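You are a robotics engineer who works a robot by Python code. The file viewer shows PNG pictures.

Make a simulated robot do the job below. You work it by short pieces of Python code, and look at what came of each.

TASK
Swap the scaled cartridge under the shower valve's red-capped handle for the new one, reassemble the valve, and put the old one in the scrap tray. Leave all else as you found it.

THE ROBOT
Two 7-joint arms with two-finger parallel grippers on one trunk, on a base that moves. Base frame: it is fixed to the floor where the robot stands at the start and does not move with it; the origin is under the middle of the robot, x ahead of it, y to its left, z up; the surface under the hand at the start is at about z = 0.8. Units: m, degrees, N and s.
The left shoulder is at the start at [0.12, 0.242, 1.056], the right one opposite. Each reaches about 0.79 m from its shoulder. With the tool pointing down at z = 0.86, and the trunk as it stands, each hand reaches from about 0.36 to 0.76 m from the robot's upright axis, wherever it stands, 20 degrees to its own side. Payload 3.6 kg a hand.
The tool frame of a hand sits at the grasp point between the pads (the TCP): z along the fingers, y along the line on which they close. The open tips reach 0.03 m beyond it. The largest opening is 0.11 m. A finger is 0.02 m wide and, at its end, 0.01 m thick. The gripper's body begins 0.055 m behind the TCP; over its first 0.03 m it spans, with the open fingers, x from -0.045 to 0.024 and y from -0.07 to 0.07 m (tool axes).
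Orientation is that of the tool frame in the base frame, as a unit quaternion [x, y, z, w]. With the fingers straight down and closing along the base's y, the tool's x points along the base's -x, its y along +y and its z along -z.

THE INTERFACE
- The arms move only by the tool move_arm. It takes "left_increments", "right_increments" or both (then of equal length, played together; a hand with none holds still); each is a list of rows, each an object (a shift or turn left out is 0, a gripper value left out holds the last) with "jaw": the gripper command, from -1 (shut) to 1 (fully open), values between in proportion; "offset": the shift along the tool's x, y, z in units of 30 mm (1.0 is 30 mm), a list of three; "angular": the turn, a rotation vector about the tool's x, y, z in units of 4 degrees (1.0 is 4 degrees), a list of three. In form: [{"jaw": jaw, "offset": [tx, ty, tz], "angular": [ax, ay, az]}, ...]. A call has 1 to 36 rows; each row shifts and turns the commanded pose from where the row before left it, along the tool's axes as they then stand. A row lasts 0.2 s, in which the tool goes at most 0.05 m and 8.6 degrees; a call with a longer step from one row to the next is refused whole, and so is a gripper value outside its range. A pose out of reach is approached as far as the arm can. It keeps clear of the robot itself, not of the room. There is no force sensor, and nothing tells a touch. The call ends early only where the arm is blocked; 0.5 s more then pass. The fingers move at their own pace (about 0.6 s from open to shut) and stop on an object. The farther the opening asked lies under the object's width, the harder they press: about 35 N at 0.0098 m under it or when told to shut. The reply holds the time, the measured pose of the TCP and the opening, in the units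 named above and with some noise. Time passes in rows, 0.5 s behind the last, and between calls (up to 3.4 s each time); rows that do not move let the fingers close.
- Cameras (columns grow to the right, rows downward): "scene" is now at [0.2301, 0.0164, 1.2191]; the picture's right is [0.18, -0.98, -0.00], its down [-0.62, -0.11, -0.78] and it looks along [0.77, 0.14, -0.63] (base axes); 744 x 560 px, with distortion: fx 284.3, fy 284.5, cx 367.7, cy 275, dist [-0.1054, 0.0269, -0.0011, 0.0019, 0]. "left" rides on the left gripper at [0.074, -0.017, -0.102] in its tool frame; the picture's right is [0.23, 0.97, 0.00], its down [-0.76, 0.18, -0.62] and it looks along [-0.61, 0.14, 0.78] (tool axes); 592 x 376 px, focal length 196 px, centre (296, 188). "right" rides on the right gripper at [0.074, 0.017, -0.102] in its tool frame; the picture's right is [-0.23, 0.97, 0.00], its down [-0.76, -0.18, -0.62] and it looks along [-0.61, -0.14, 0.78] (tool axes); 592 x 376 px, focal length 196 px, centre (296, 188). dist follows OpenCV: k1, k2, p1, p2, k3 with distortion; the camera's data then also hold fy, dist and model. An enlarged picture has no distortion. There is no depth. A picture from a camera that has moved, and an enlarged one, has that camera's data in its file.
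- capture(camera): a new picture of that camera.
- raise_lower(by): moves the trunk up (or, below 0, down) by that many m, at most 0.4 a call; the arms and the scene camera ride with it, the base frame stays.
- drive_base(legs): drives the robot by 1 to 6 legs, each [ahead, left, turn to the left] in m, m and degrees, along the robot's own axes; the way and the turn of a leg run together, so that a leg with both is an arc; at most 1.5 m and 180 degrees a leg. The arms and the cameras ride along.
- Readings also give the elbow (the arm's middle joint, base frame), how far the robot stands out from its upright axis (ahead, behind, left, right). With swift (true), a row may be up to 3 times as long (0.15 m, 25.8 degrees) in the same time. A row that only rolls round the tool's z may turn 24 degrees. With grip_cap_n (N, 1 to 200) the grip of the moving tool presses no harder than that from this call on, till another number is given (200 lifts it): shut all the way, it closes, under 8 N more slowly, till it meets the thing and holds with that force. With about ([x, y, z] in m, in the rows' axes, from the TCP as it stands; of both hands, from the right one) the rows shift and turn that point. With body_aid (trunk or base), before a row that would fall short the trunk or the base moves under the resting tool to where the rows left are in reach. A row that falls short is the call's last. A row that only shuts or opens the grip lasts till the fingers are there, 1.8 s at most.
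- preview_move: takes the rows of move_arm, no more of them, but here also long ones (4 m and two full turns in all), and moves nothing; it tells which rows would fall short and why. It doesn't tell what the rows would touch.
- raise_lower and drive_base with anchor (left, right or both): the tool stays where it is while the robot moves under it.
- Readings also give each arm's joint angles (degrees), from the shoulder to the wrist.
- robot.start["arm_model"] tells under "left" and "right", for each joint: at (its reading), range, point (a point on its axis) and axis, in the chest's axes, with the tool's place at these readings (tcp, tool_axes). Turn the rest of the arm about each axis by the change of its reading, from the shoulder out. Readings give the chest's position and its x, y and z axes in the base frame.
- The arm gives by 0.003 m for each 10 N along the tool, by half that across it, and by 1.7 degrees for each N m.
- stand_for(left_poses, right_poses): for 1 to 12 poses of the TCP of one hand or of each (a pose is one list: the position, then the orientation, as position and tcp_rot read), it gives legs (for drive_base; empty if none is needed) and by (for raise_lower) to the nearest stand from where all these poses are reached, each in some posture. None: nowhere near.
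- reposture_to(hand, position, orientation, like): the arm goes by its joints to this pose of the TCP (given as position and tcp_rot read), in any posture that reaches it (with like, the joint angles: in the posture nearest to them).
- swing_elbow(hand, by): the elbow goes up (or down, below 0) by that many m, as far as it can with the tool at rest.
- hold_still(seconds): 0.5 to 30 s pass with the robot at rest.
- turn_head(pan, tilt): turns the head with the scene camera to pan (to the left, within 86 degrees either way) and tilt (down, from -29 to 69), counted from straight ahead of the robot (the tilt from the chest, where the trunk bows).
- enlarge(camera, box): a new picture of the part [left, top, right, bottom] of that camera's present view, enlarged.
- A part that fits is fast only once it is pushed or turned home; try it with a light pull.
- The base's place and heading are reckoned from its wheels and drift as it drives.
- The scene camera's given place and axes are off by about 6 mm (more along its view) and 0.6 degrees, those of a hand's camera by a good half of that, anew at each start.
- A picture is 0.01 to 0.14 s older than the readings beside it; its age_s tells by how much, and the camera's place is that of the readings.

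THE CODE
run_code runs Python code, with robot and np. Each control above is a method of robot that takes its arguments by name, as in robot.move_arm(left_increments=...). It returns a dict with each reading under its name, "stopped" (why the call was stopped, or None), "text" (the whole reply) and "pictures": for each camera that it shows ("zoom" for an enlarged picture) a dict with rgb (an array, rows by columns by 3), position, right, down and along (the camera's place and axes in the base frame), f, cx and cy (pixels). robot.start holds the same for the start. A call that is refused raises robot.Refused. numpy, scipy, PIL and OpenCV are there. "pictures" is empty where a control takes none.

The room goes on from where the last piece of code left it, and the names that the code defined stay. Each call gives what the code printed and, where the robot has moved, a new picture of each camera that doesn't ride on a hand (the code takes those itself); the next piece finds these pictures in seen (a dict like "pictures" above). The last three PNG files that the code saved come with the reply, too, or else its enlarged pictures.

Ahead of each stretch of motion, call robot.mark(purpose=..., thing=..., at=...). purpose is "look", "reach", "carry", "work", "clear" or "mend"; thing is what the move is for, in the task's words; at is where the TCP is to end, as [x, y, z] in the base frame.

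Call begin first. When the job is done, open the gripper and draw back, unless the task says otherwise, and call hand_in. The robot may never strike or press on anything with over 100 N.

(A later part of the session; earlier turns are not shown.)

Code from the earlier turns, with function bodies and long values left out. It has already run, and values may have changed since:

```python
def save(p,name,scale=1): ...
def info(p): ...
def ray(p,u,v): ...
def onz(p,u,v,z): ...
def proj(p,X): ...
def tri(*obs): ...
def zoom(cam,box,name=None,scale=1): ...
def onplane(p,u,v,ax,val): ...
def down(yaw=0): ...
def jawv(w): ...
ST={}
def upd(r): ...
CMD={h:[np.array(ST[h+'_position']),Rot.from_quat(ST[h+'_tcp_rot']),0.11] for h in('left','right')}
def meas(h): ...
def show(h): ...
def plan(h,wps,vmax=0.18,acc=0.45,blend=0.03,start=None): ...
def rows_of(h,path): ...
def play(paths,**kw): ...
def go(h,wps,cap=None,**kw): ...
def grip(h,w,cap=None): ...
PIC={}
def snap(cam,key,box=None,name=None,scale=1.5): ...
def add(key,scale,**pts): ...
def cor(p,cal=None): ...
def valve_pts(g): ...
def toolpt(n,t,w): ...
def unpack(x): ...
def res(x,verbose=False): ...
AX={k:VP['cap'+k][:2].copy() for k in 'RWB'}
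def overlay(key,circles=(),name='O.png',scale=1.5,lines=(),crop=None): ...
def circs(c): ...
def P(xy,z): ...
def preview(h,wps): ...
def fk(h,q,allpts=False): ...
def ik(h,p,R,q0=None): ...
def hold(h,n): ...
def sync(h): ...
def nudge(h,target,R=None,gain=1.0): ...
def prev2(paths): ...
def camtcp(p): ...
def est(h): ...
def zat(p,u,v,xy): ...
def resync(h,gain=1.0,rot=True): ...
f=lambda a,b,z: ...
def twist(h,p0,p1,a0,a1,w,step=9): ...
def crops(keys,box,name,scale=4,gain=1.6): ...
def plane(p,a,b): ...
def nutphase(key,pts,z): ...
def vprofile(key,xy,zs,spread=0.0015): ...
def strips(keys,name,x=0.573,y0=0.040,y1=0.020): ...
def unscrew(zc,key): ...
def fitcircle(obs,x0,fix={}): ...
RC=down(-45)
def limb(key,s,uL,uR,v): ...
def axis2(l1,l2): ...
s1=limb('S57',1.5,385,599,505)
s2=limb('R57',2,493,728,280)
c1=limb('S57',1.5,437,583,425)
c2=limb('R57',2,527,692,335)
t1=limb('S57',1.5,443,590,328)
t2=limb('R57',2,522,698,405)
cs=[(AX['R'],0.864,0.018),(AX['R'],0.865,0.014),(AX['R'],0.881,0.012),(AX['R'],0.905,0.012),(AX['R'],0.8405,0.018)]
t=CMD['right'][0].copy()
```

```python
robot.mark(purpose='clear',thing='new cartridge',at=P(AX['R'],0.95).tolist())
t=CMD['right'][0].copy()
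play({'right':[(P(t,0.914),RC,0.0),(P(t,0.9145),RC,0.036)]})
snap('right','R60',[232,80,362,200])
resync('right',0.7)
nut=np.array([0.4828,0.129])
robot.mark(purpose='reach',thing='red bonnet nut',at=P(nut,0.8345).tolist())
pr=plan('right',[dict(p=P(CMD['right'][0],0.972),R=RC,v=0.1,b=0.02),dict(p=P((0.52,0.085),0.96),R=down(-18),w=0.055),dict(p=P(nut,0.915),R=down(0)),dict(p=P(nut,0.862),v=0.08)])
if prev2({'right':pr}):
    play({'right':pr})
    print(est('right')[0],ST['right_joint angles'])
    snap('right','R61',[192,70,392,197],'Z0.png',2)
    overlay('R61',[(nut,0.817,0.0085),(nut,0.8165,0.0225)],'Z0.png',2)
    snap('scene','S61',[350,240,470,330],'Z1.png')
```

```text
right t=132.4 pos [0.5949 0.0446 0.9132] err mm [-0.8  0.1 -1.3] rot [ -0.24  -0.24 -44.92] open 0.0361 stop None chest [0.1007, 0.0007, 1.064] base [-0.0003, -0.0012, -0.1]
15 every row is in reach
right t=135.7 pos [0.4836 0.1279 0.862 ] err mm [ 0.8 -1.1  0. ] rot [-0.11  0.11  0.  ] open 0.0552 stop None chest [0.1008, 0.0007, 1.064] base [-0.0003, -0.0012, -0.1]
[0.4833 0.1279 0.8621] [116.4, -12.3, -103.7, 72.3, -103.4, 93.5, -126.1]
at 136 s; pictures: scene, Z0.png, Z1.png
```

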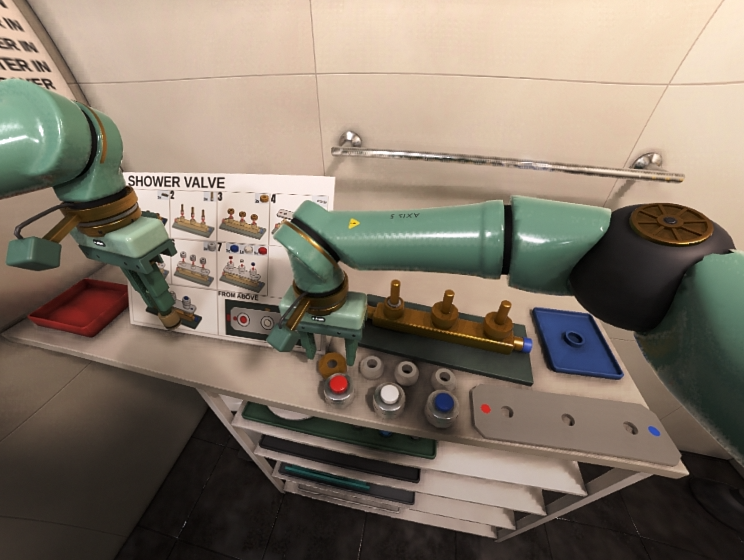

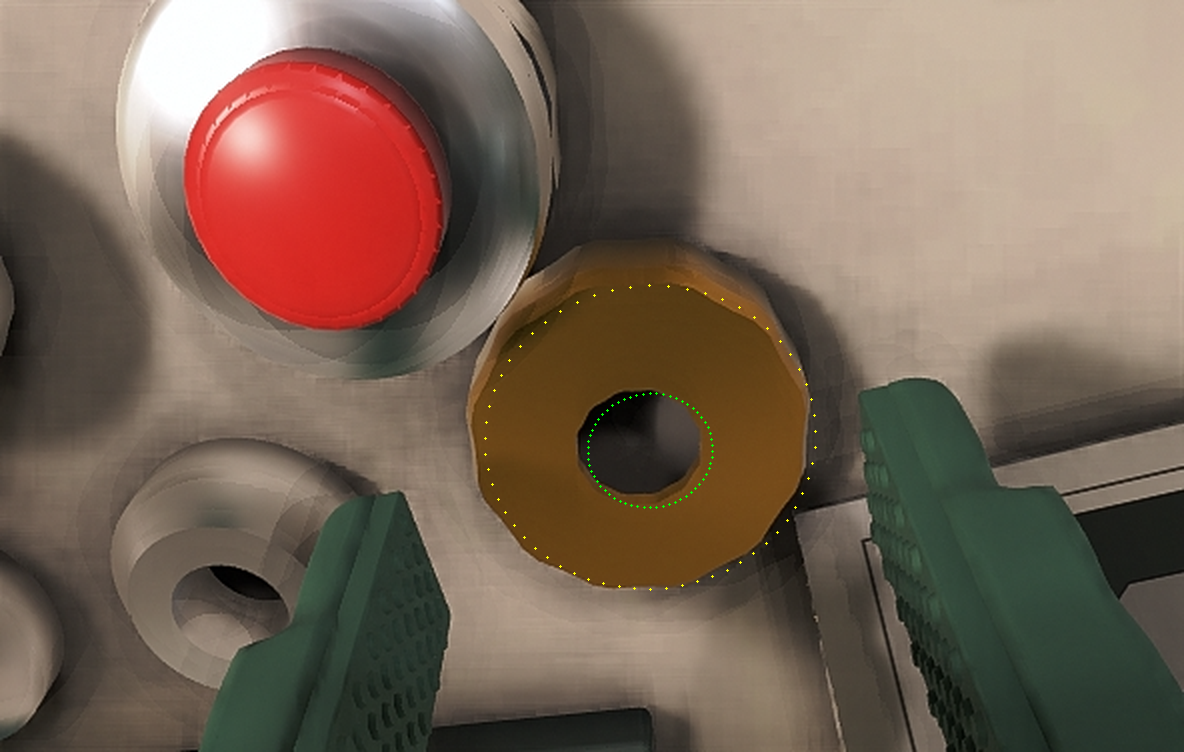

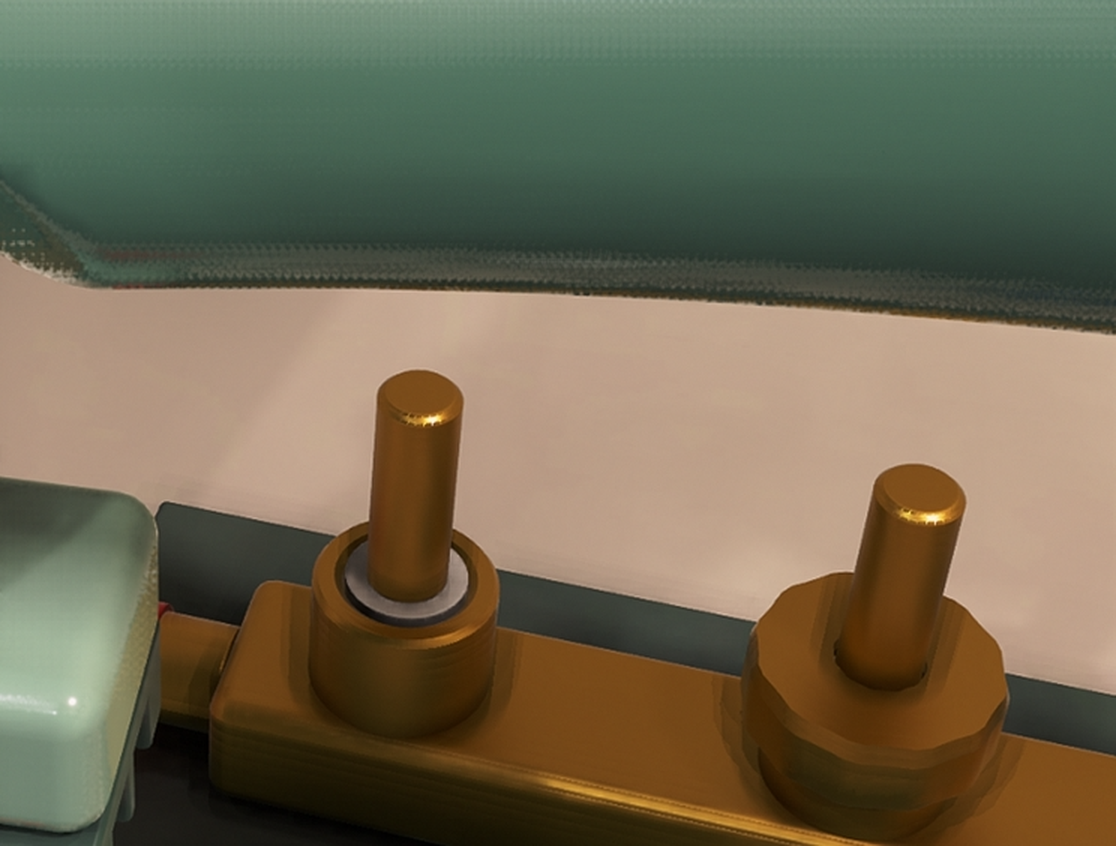

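```python
def rel(key,u,v,z,s=2):
    """base-axes offset (mm) from the TCP of the point seen at (u,v) on height z, free of pose noise"""
    p=PIC[key];t,R=camtcp(p);e=est(p['cam'])[0];X=onz(cor(p),u/s,v/s,z+t[2]-e[2]);return (X-t)[:2]
d=rel('R61',639,447,0.817);print(d*1000)
t=CMD['right'][0]+np.r_[d,0]
go('right',[dict(p=P(t,0.8345),v=0.05)])
snap('right','R62',[192,80,392,207],'Z0.png',2);print(est('right')[0])
```

```text
[-1.4149 -0.2601]
right t=136.8 pos [0.4826 0.1292 0.8355] err mm [1.2 0.5 1. ] rot [-0.11  0.11  0.  ] open 0.0552 stop None chest [0.1009, 0.0007, 1.064] base [-0.0003, -0.0012, -0.1]
[0.4822 0.1292 0.8352]
at 137 s; pictures: scene, Z0.png
```

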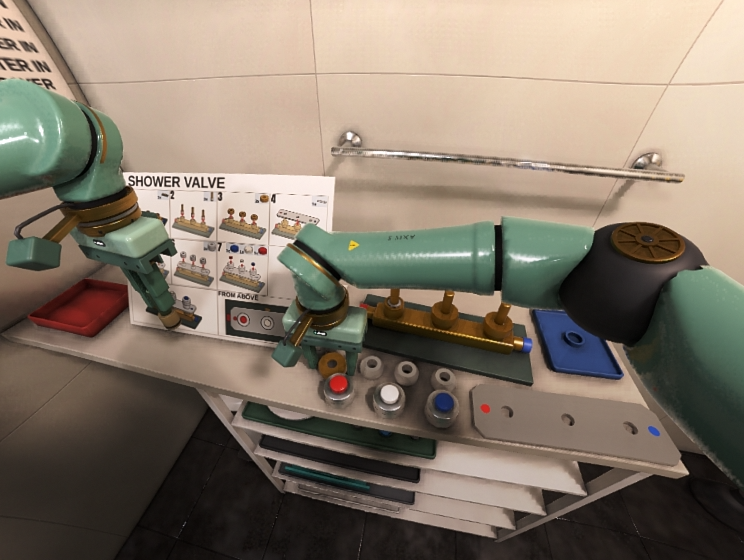

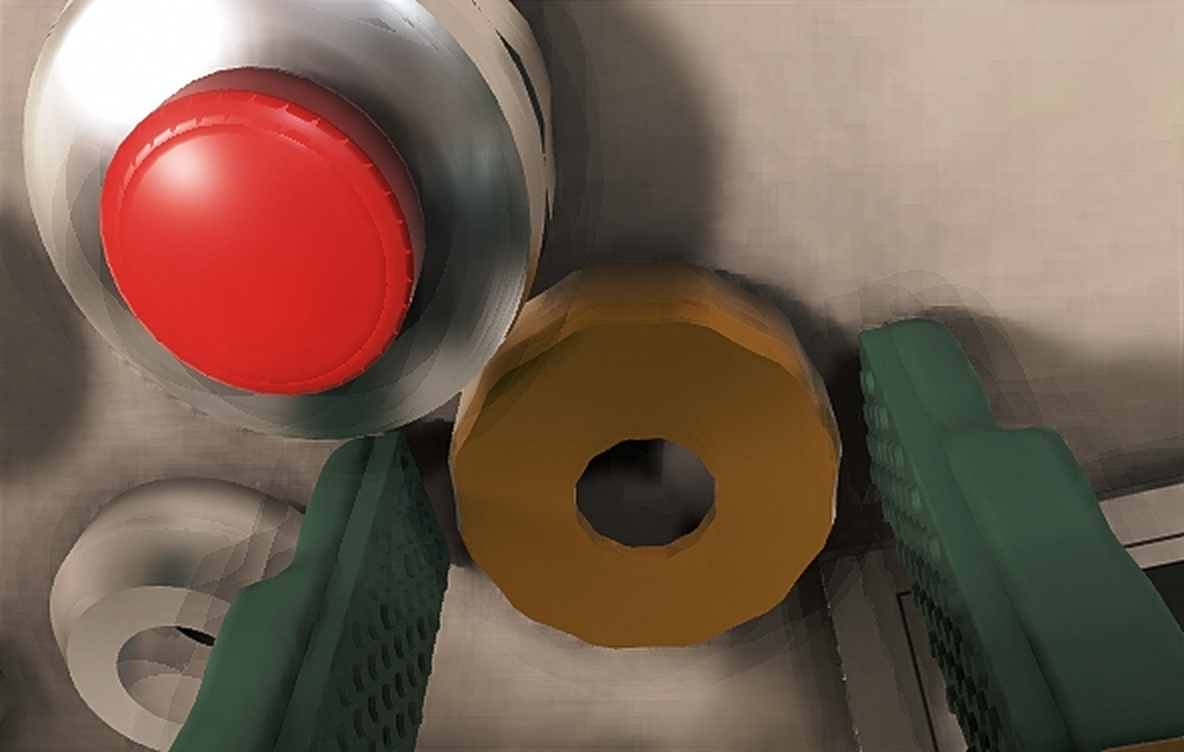

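```python
d=rel('R62',645,498,0.817);print(d*1000)
t=CMD['right'][0]+np.r_[d*0.7,-0.001];R0y=down(0)
play({'right':[(t,R0y,0.055),(t,R0y,0.0)]},grip_cap_n=30)
print(est('right')[0]);snap('right','R63',[192,80,392,207])
assert 0.044<ST['right_opening']<0.049
robot.mark(purpose='carry',thing='red bonnet nut',at=P(AX['R'],0.95).tolist())
resync('right',0.6)
go('right',[dict(p=P(CMD['right'][0],0.90),R=R0y,v=0.1),dict(p=P((0.52,0.09),0.97)),dict(p=P(AX['R'],0.972),b=0.015),dict(p=P(AX['R'],0.951),v=0.04)])
print(est('right')[0],ST['right_joint angles'])
snap('right','R64',[192,80,392,207],'Z0.png',2)
snap('scene','S64',[355,245,445,325],'Z1.png')
```

```text
[-0.4968 -0.2608]
right t=137.9 pos [0.4831 0.1281 0.8331] err mm [ 2.1 -0.5 -0.4] rot [-0.11  0.11  0.  ] open 0.0462 stop None chest [0.1008, 0.0007, 1.064] base [-0.0003, -0.0012, -0.1]
[0.4831 0.1282 0.8337]
right t=141.0 pos [0.5948 0.0422 0.9506] err mm [-1.6 -0.3 -0.4] rot [ 0.23 -0.11  0.  ] open 0.0459 stop None chest [0.1009, 0.0006, 1.064] base [-0.0003, -0.0012, -0.1]
[0.5954 0.0418 0.9513] [124.6, -5.1, -106.5, 55.4, -97.3, 103.9, -155.6]
at 141 s; pictures: scene, Z0.png, Z1.png
```

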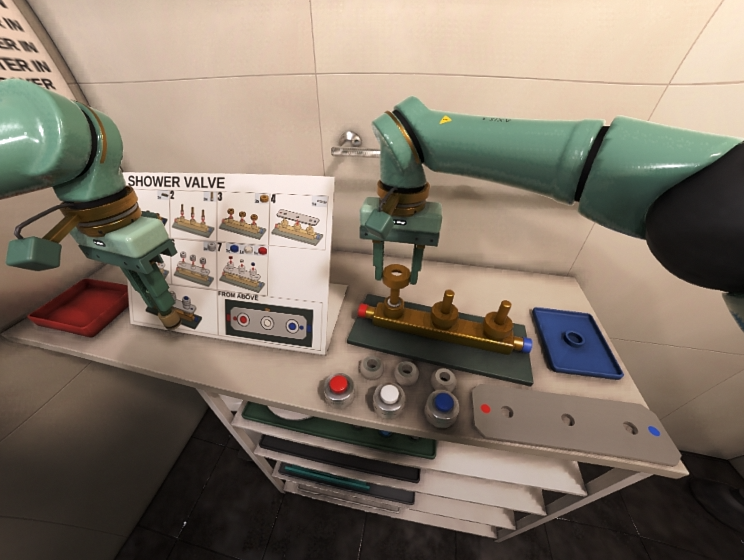

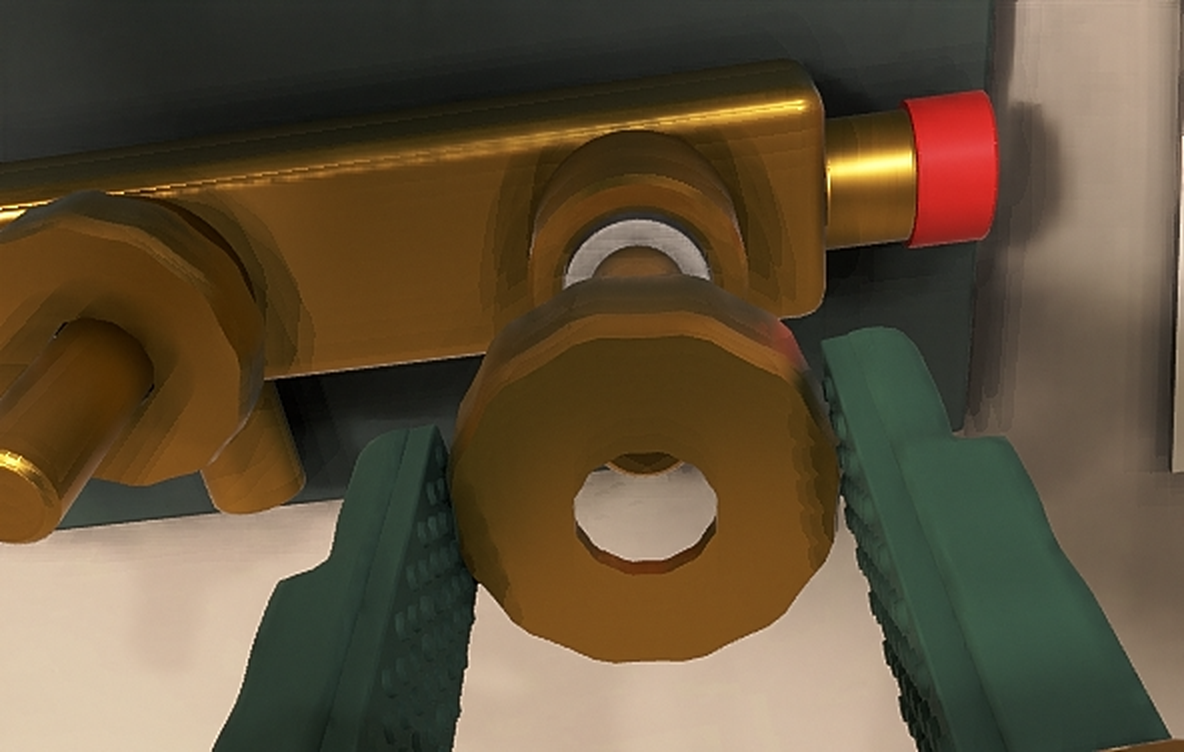

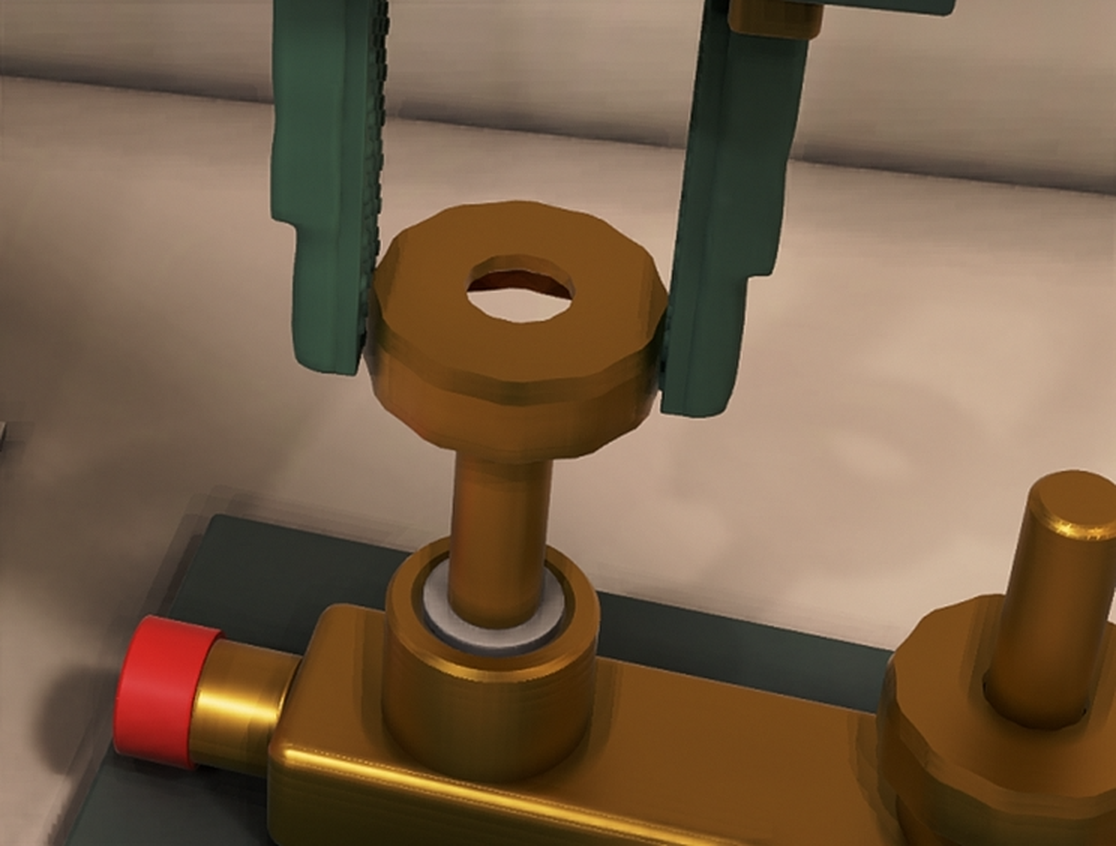

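```python
zt=0.9513-0.0167
hR=onz(cor(PIC['R64']),646/2,512/2,zt);hS=onz(cor(PIC['S64']),520/1.5,288/1.5,zt)
print('hole',hR,hS,tri((cor(PIC['R64']),646/2,512/2),(cor(PIC['S64']),520/1.5,288/1.5)))
print('body R',fitcircle([('R64',2,[(565,283),(590,237),(638,219),(688,237),(710,278)])],[.596,.042,.866,.012],dict(z=.866,r=.012)))
print('body S',fitcircle([('S64',1.5,[(424,590),(566,603),(495,646),(450,632),(540,637)])],[.596,.042,.866,.012],dict(z=.866,r=.012)))
print('stem top R',fitcircle([('R64',2,[(646,475),(612,467),(680,465)])],[.596,.042,.9105,.008],dict(z=.9105,r=.0078)))
print('stem top S61',onz(cor(PIC['S61']),420/1.5,394/1.5,0.912), limb('S64',1.5,455,552,470)[1]-limb('S64',1.5,467,573,288)[1])
cs=[(hR[:2],0.9105,0.0078),(hR[:2],0.866,0.012),(hR[:2],zt,0.0085)]
overlay('R64',cs,'Z0.png',2)
cs=[(hS[:2],0.9105,0.0078),(hS[:2],0.866,0.012),(hS[:2],zt,0.0085),(hS[:2],0.895,0.008)]
overlay('S64',cs,'Z1.png')
```

```text
hole [0.5967 0.0412 0.9346] [0.5949 0.0417 0.9346] (array([0.5976, 0.0414, 0.9327]), [0.0005, 0.0005])
body R (array([0.5978, 0.0414, 0.866 , 0.012 ]), 0.04)
body S (array([0.5973, 0.042 , 0.866 , 0.012 ]), 0.08)
stem top R (array([0.5984, 0.0413, 0.9105, 0.0078]), 0.06)
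stem top S61 [0.5969 0.0424 0.912 ] -0.00020750360999024012
at 141 s; pictures: Z0.png, Z1.png
```

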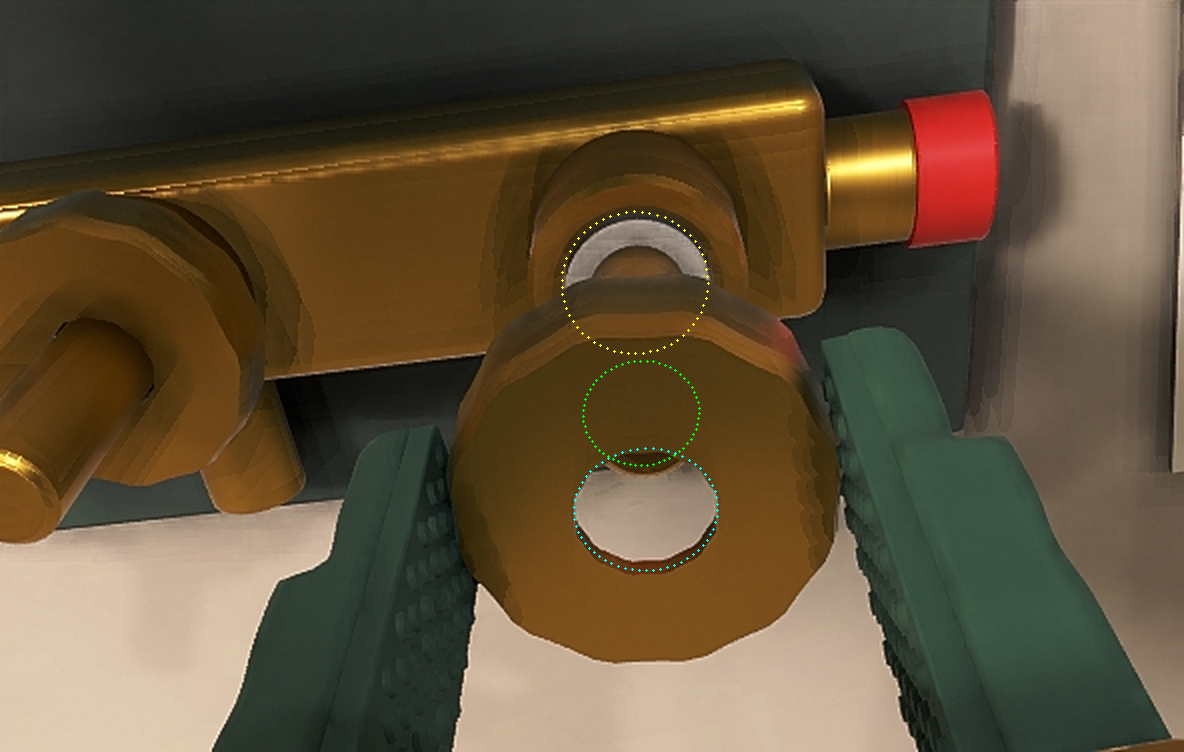

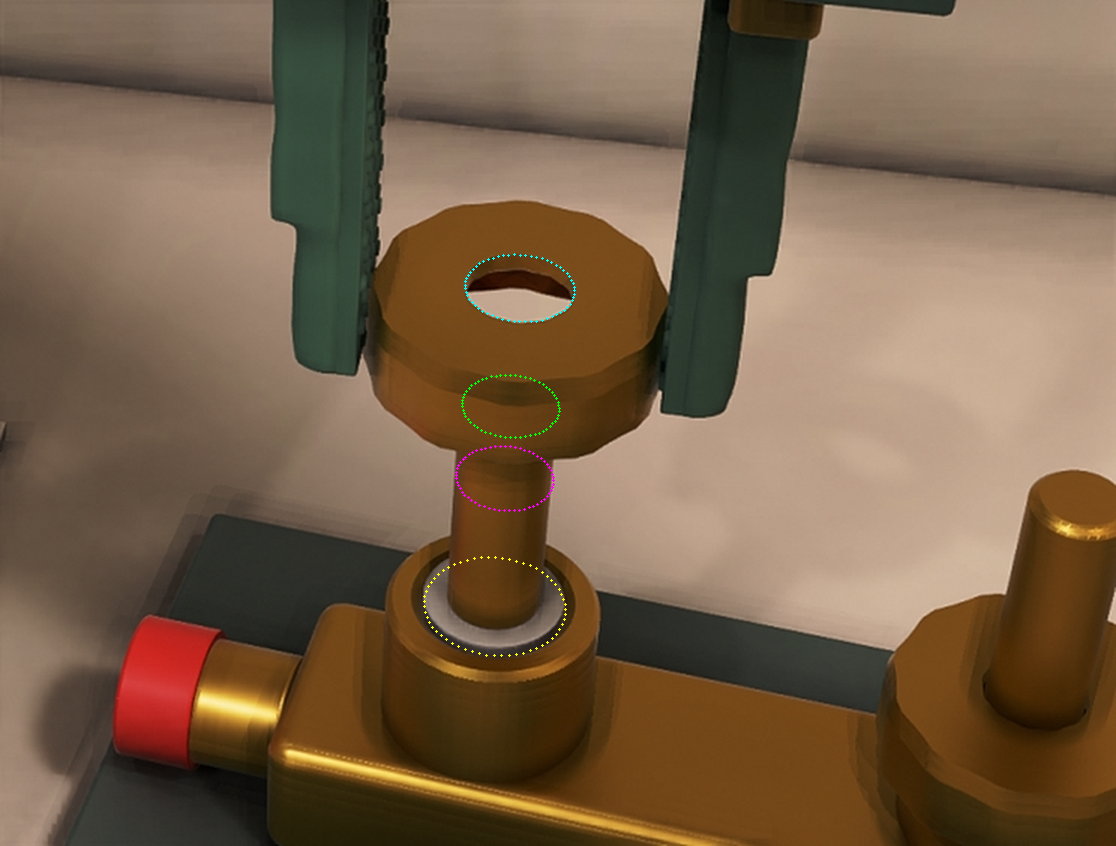

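```python
t=CMD['right'][0]+[0.0014,0.0003,0]
go('right',[dict(p=P(t,0.945),v=0.025,b=0.002),dict(p=P(t,0.9335),v=0.025)])
e=est('right')[0];print(e)
snap('right','R65',[252,130,352,200],'Z0.png',2)
snap('scene','S65',[365,255,435,320],'Z1.png')
```

```text
right t=142.1 pos [0.5958 0.0428 0.9336] err mm [-2.  -0.   0.1] rot [ 0.23 -0.11  0.  ] open 0.0459 stop None chest [0.1009, 0.0006, 1.064] base [-0.0003, -0.0012, -0.1]
[0.5964 0.0426 0.9339]
at 142 s; pictures: scene, Z0.png, Z1.png
```

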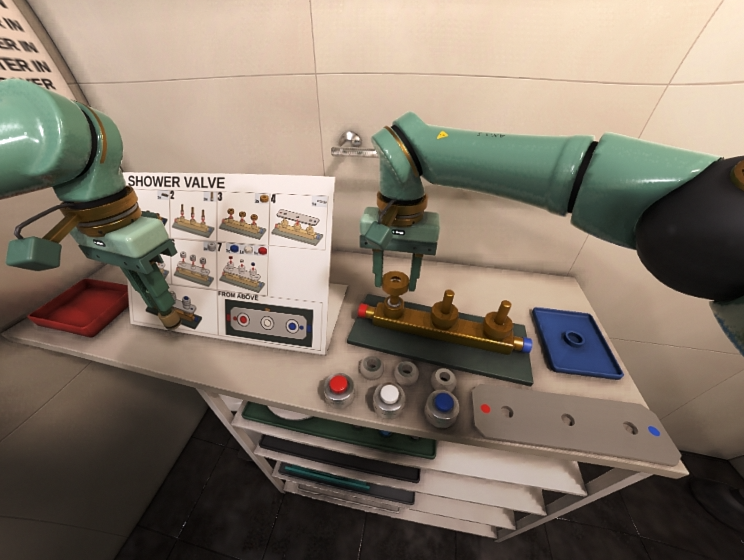

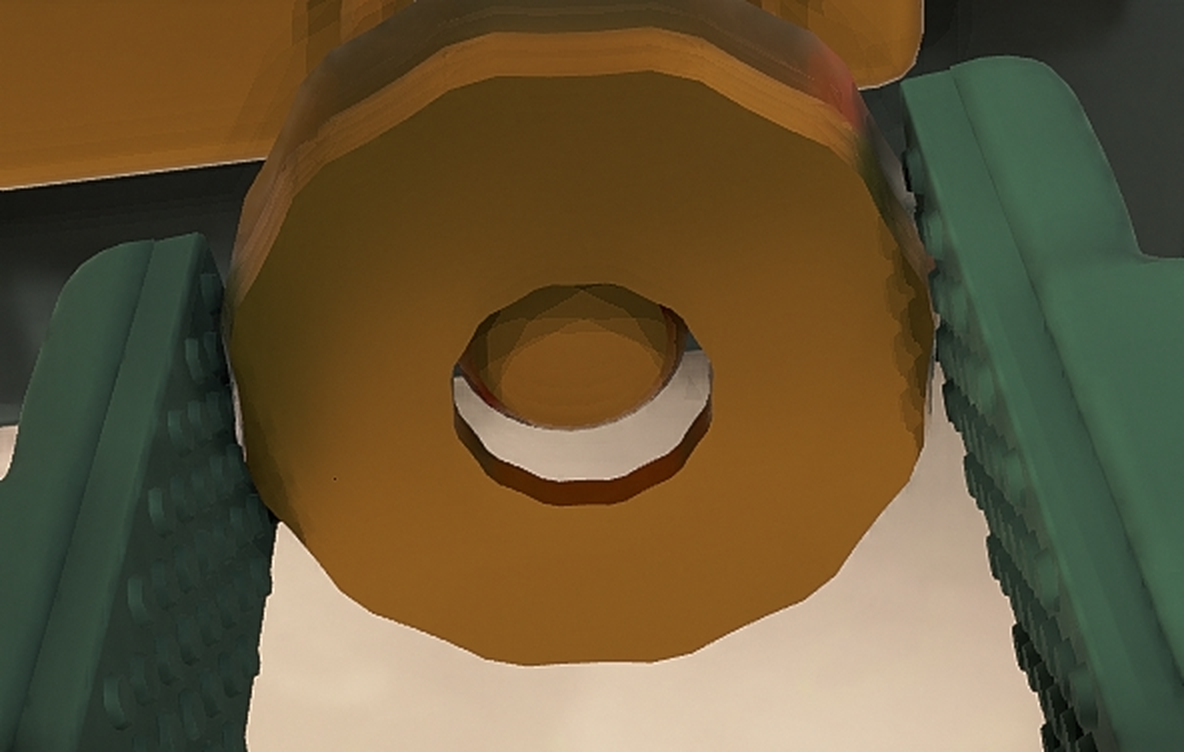

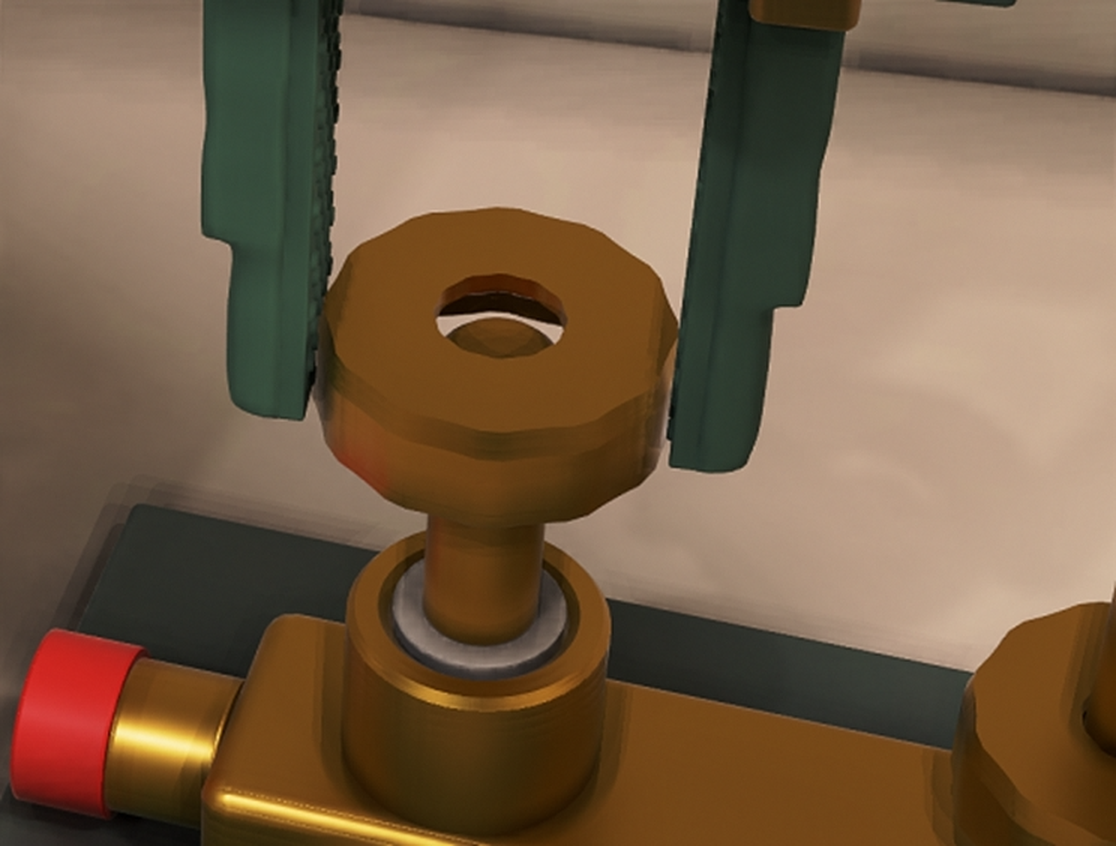

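```python
t=CMD['right'][0]+[-0.0004,-0.0004,0]
go('right',[dict(p=P(t,0.924),v=0.015,b=0.001),dict(p=P(t,0.903),v=0.035,b=0.001),dict(p=P(t,0.892),v=0.015)])
e=est('right')[0];print(e)
snap('right','R66',[192,80,392,207],'Z0.png',2)
snap('scene','S66',[350,250,470,340],'Z1.png')
strips(['S27','S47','U4s','U5s','S66'],'Z2.png')
```

```text
right t=144.5 pos [0.5947 0.0423 0.8931] err mm [-2.7 -0.1  1.1] rot [0.   0.11 0.  ] open 0.046 stop None chest [0.1002, 0.0008, 1.0641] base [-0.0004, -0.0012, -0.1]
[0.5949 0.043  0.8933]
at 145 s; pictures: scene, Z0.png, Z1.png, Z2.png
```

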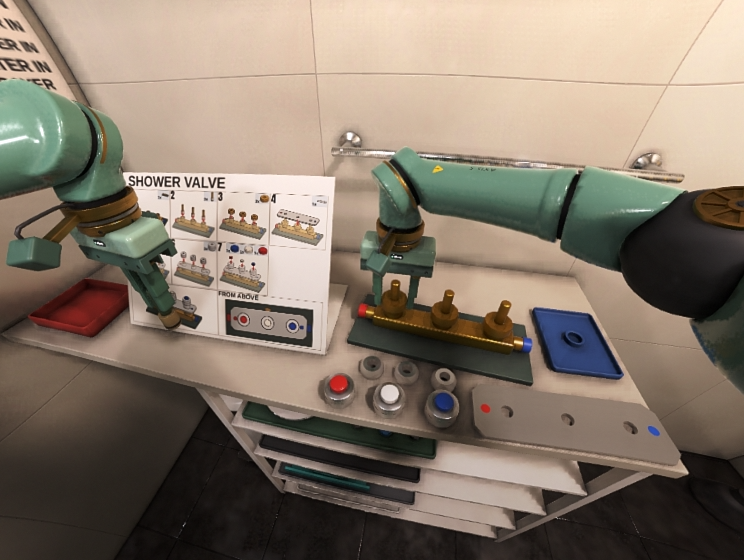

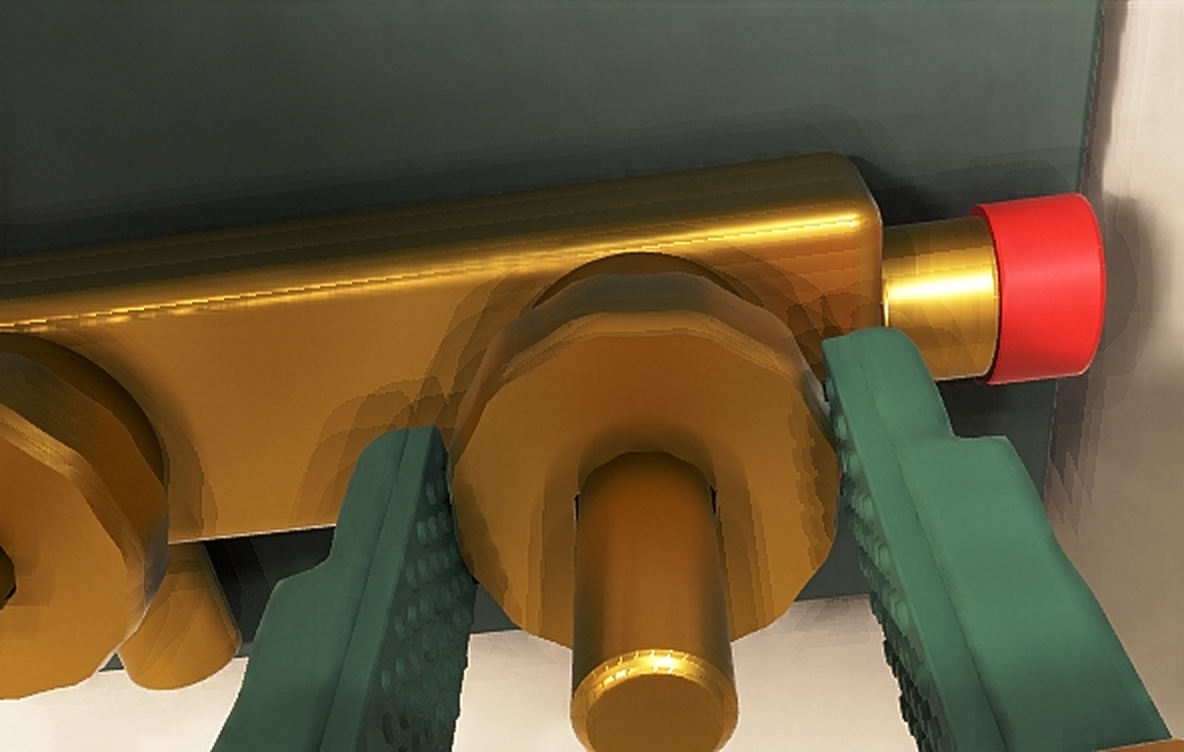

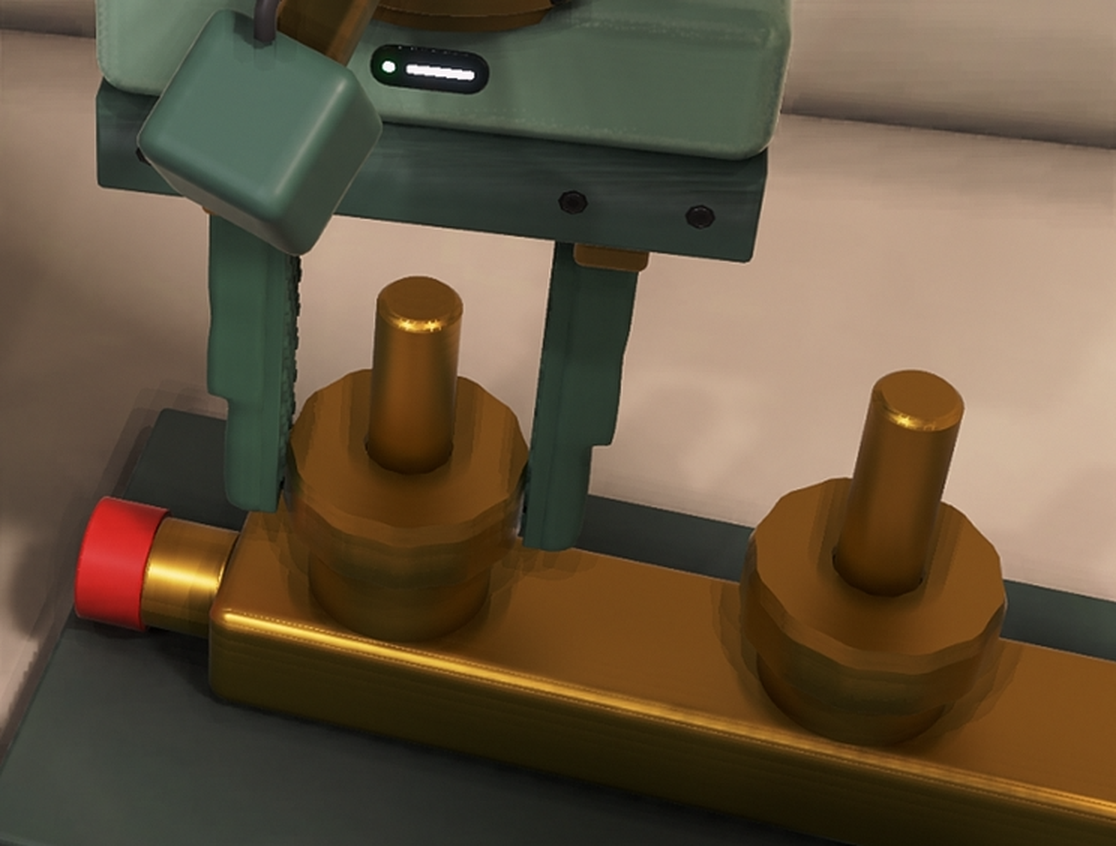

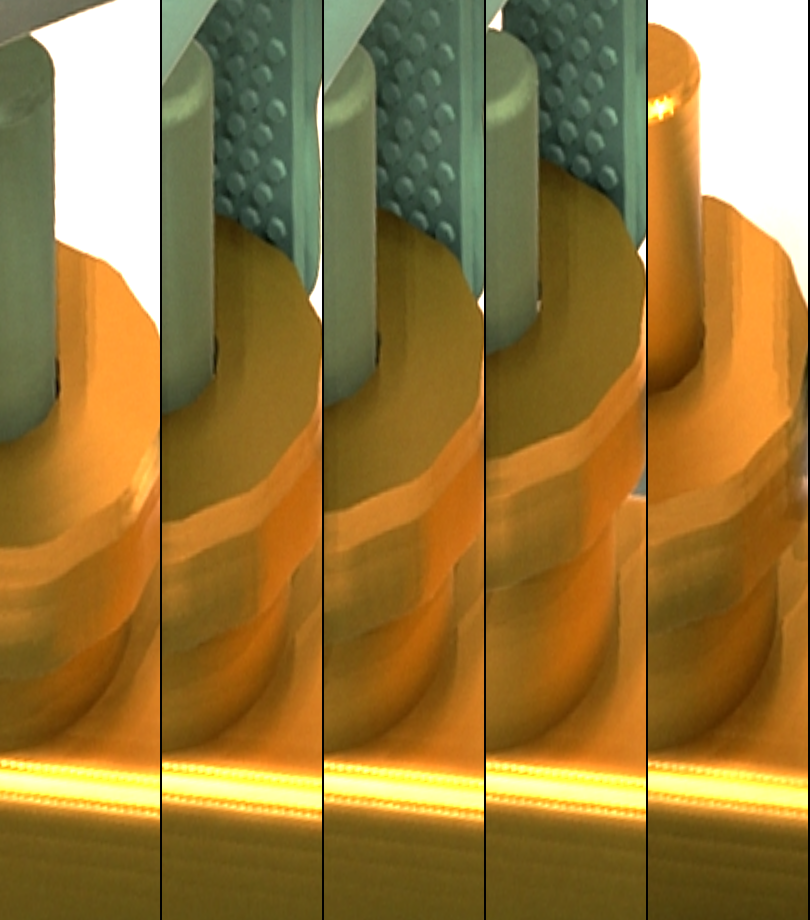

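```python
off=rel('R66',646,513,0.8933-0.0167);print('nut offset in hand',off*1000)
def screwpath(h,c0,off,a0,a1,z0,z1,w=0.0,step=15):
    """turn about the part's axis; c0 = commanded TCP xy at a0, off = axis minus TCP at a0"""
    out=[]
    for p,R,w_ in twist(h,[0,0,z0],[0,0,z1],a0,a1,w,step):
        d=(R*down(a0).inv()).apply(np.r_[off,0])[:2]
        out.append((P(np.array(c0[:2])+off-d,p[2]),R,w_))
    return out
robot.mark(purpose='work',thing='red bonnet nut',at=P(AX['R'],0.888).tolist())
t=CMD['right'][0]+[-0.0004,0,0]
path=screwpath('right',t,off*0.8,0,-300,t[2]-0.0008,t[2]-0.0025,step=14)
if prev2({'right':path}):
    play({'right':path})
    print(est('right')[0],ST['right_joint angles'],ST['right_elbow'])
    snap('right','R67',[192,80,392,207],'Z0.png',2)
    snap('scene','S67',[350,250,470,340],'Z1.png')
    strips(['S27','S47','U4s','S66','S67'],'Z2.png')
```

```text
nut offset in hand [ 0.6073 -0.3673]
23 every row is in reach
right t=149.5 pos [0.5955 0.0419 0.8915] err mm [-1.5  0.1  2. ] rot [-0.12 -0.24 59.84] open 0.0459 stop None chest [0.1006, -0.0, 1.0636] base [-0.0003, -0.0012, -0.1]
[0.5963 0.0417 0.8915] [108.6, -3.0, -88.8, 58.0, -125.5, 112.4, 144.4] [0.4327, -0.1964, 1.0718]
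at 149 s; pictures: scene, Z0.png, Z1.png, Z2.png
```

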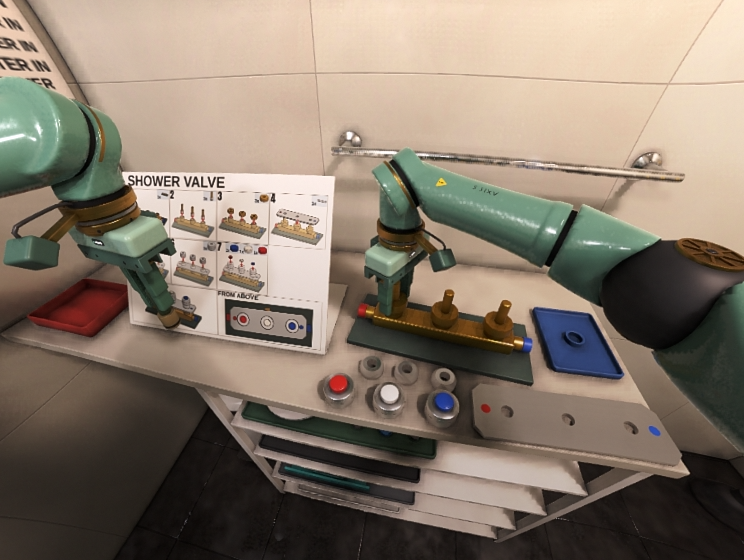

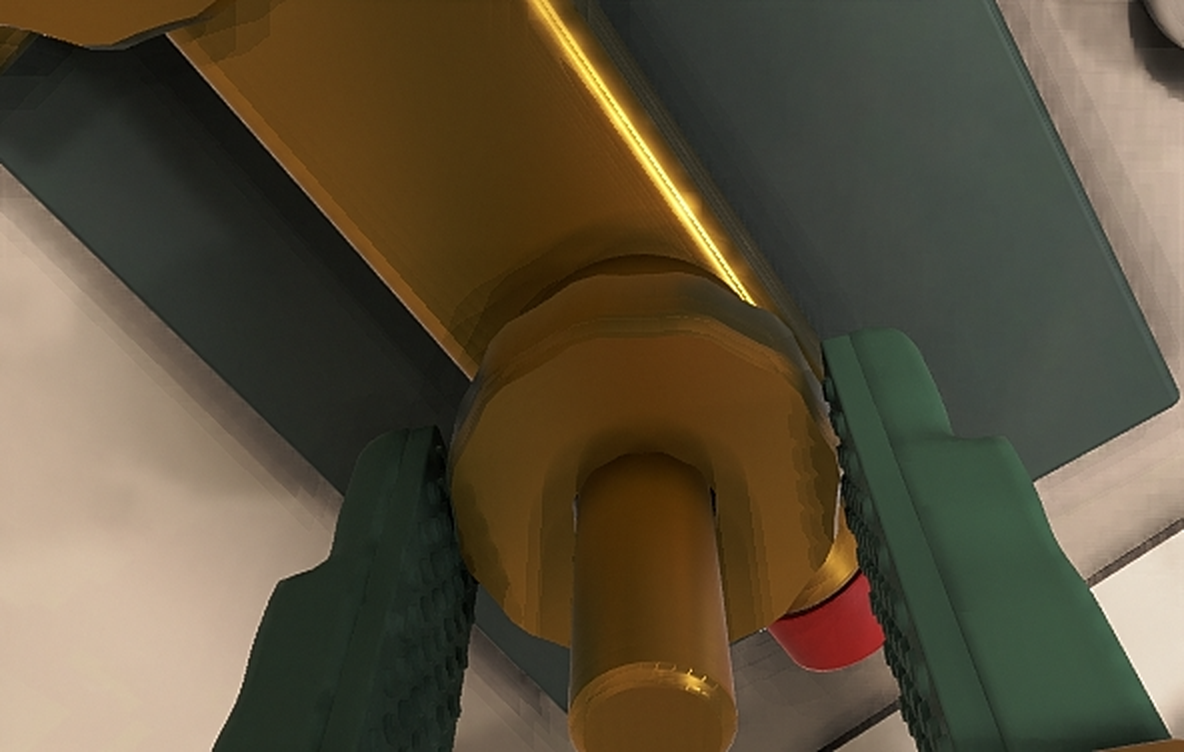

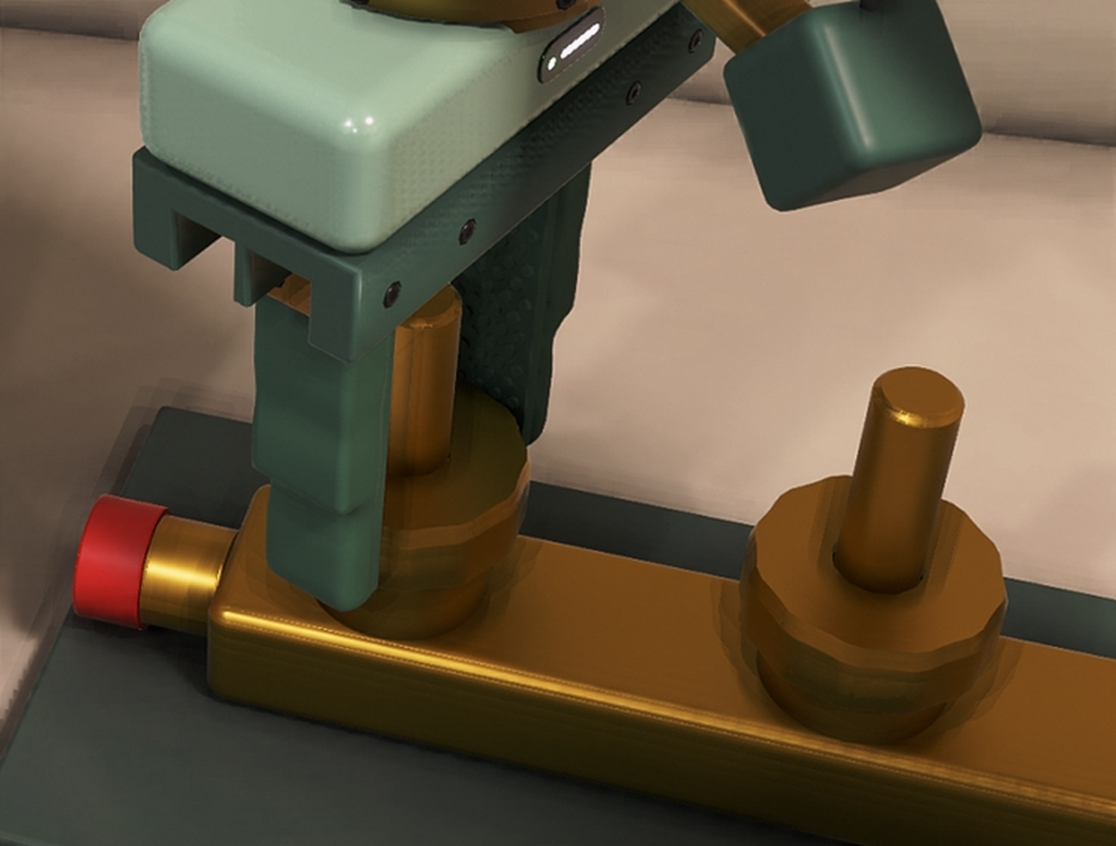

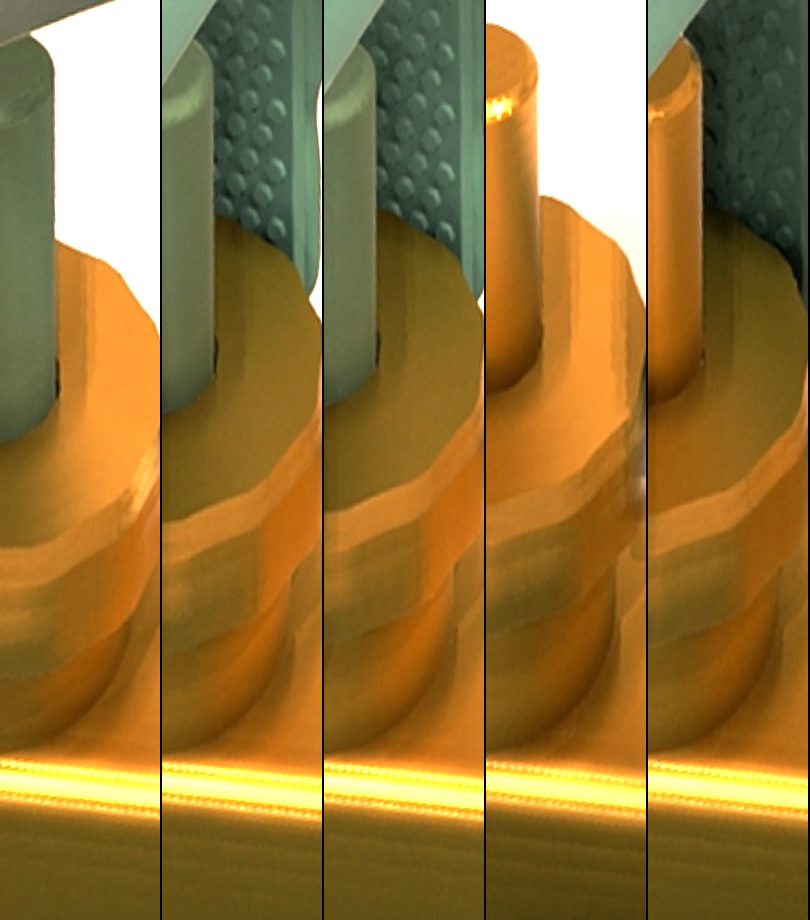

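```python
def windback(zc,xy,a0=-300,a1=0):
    t1=P(CMD['right'][0],zc+0.0008);t=P(xy,zc)
    play({'right':[(t1,down(a0),0.06)]*2+twist('right',t1,t,a0,a1,0.06,step=23)+[(t,down(a1),0.06),(t,down(a1),0.0)]},grip_cap_n=30)
def screw_in(zc,xy,key):
    windback(zc,xy)
    z0=est('right')[0];print(z0);snap('right',key+'a',[192,80,392,207]);snap('scene',key+'s0',[350,250,470,340])
    t=CMD['right'][0].copy()
    play({'right':twist('right',t+[0,0,-0.0005],t+[-0.0003,-0.0002,-0.0022],0,-300,0.0,step=16)})
    z1=est('right')[0];print(z1,'sank mm',round((z0[2]-z1[2])*1000,1),'yaw lag',np.round((meas('right')[1]*CMD['right'][1].inv()).as_rotvec(degrees=True),2))
    snap('right',key+'b',[192,80,392,207]);snap('scene',key+'s',[350,250,470,340])
screw_in(0.8915,(0.5974,0.0421),'T2')
strips(['S27','S66','S67','T2s0','T2s'],'Z0.png')
crops(['R67','T2a','T2b'],(215,110,425,376),'Z1.png',2.4,1.6)
```

```text
right t=154.0 pos [0.5958 0.0421 0.8901] err mm [-1.6  0.  -1.4] rot [ 0.11 -0.34  0.11] open 0.0462 stop None chest [0.1023, 0.0, 1.0603] base [-0.0003, -0.0012, -0.1]
[0.5958 0.0427 0.8903]
right t=158.4 pos [0.5957 0.043  0.8885] err mm [-1.4  1.1 -0.8] rot [ 0.12  0.   60.  ] open 0.0461 stop None chest [0.1026, 0.0023, 1.059] base [-0.0003, -0.0012, -0.1]
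[0.5967 0.0425 0.8883] sank mm 1.9 yaw lag [0.1  0.06 0.  ]
at 158 s; pictures: scene, Z0.png, Z1.png
```

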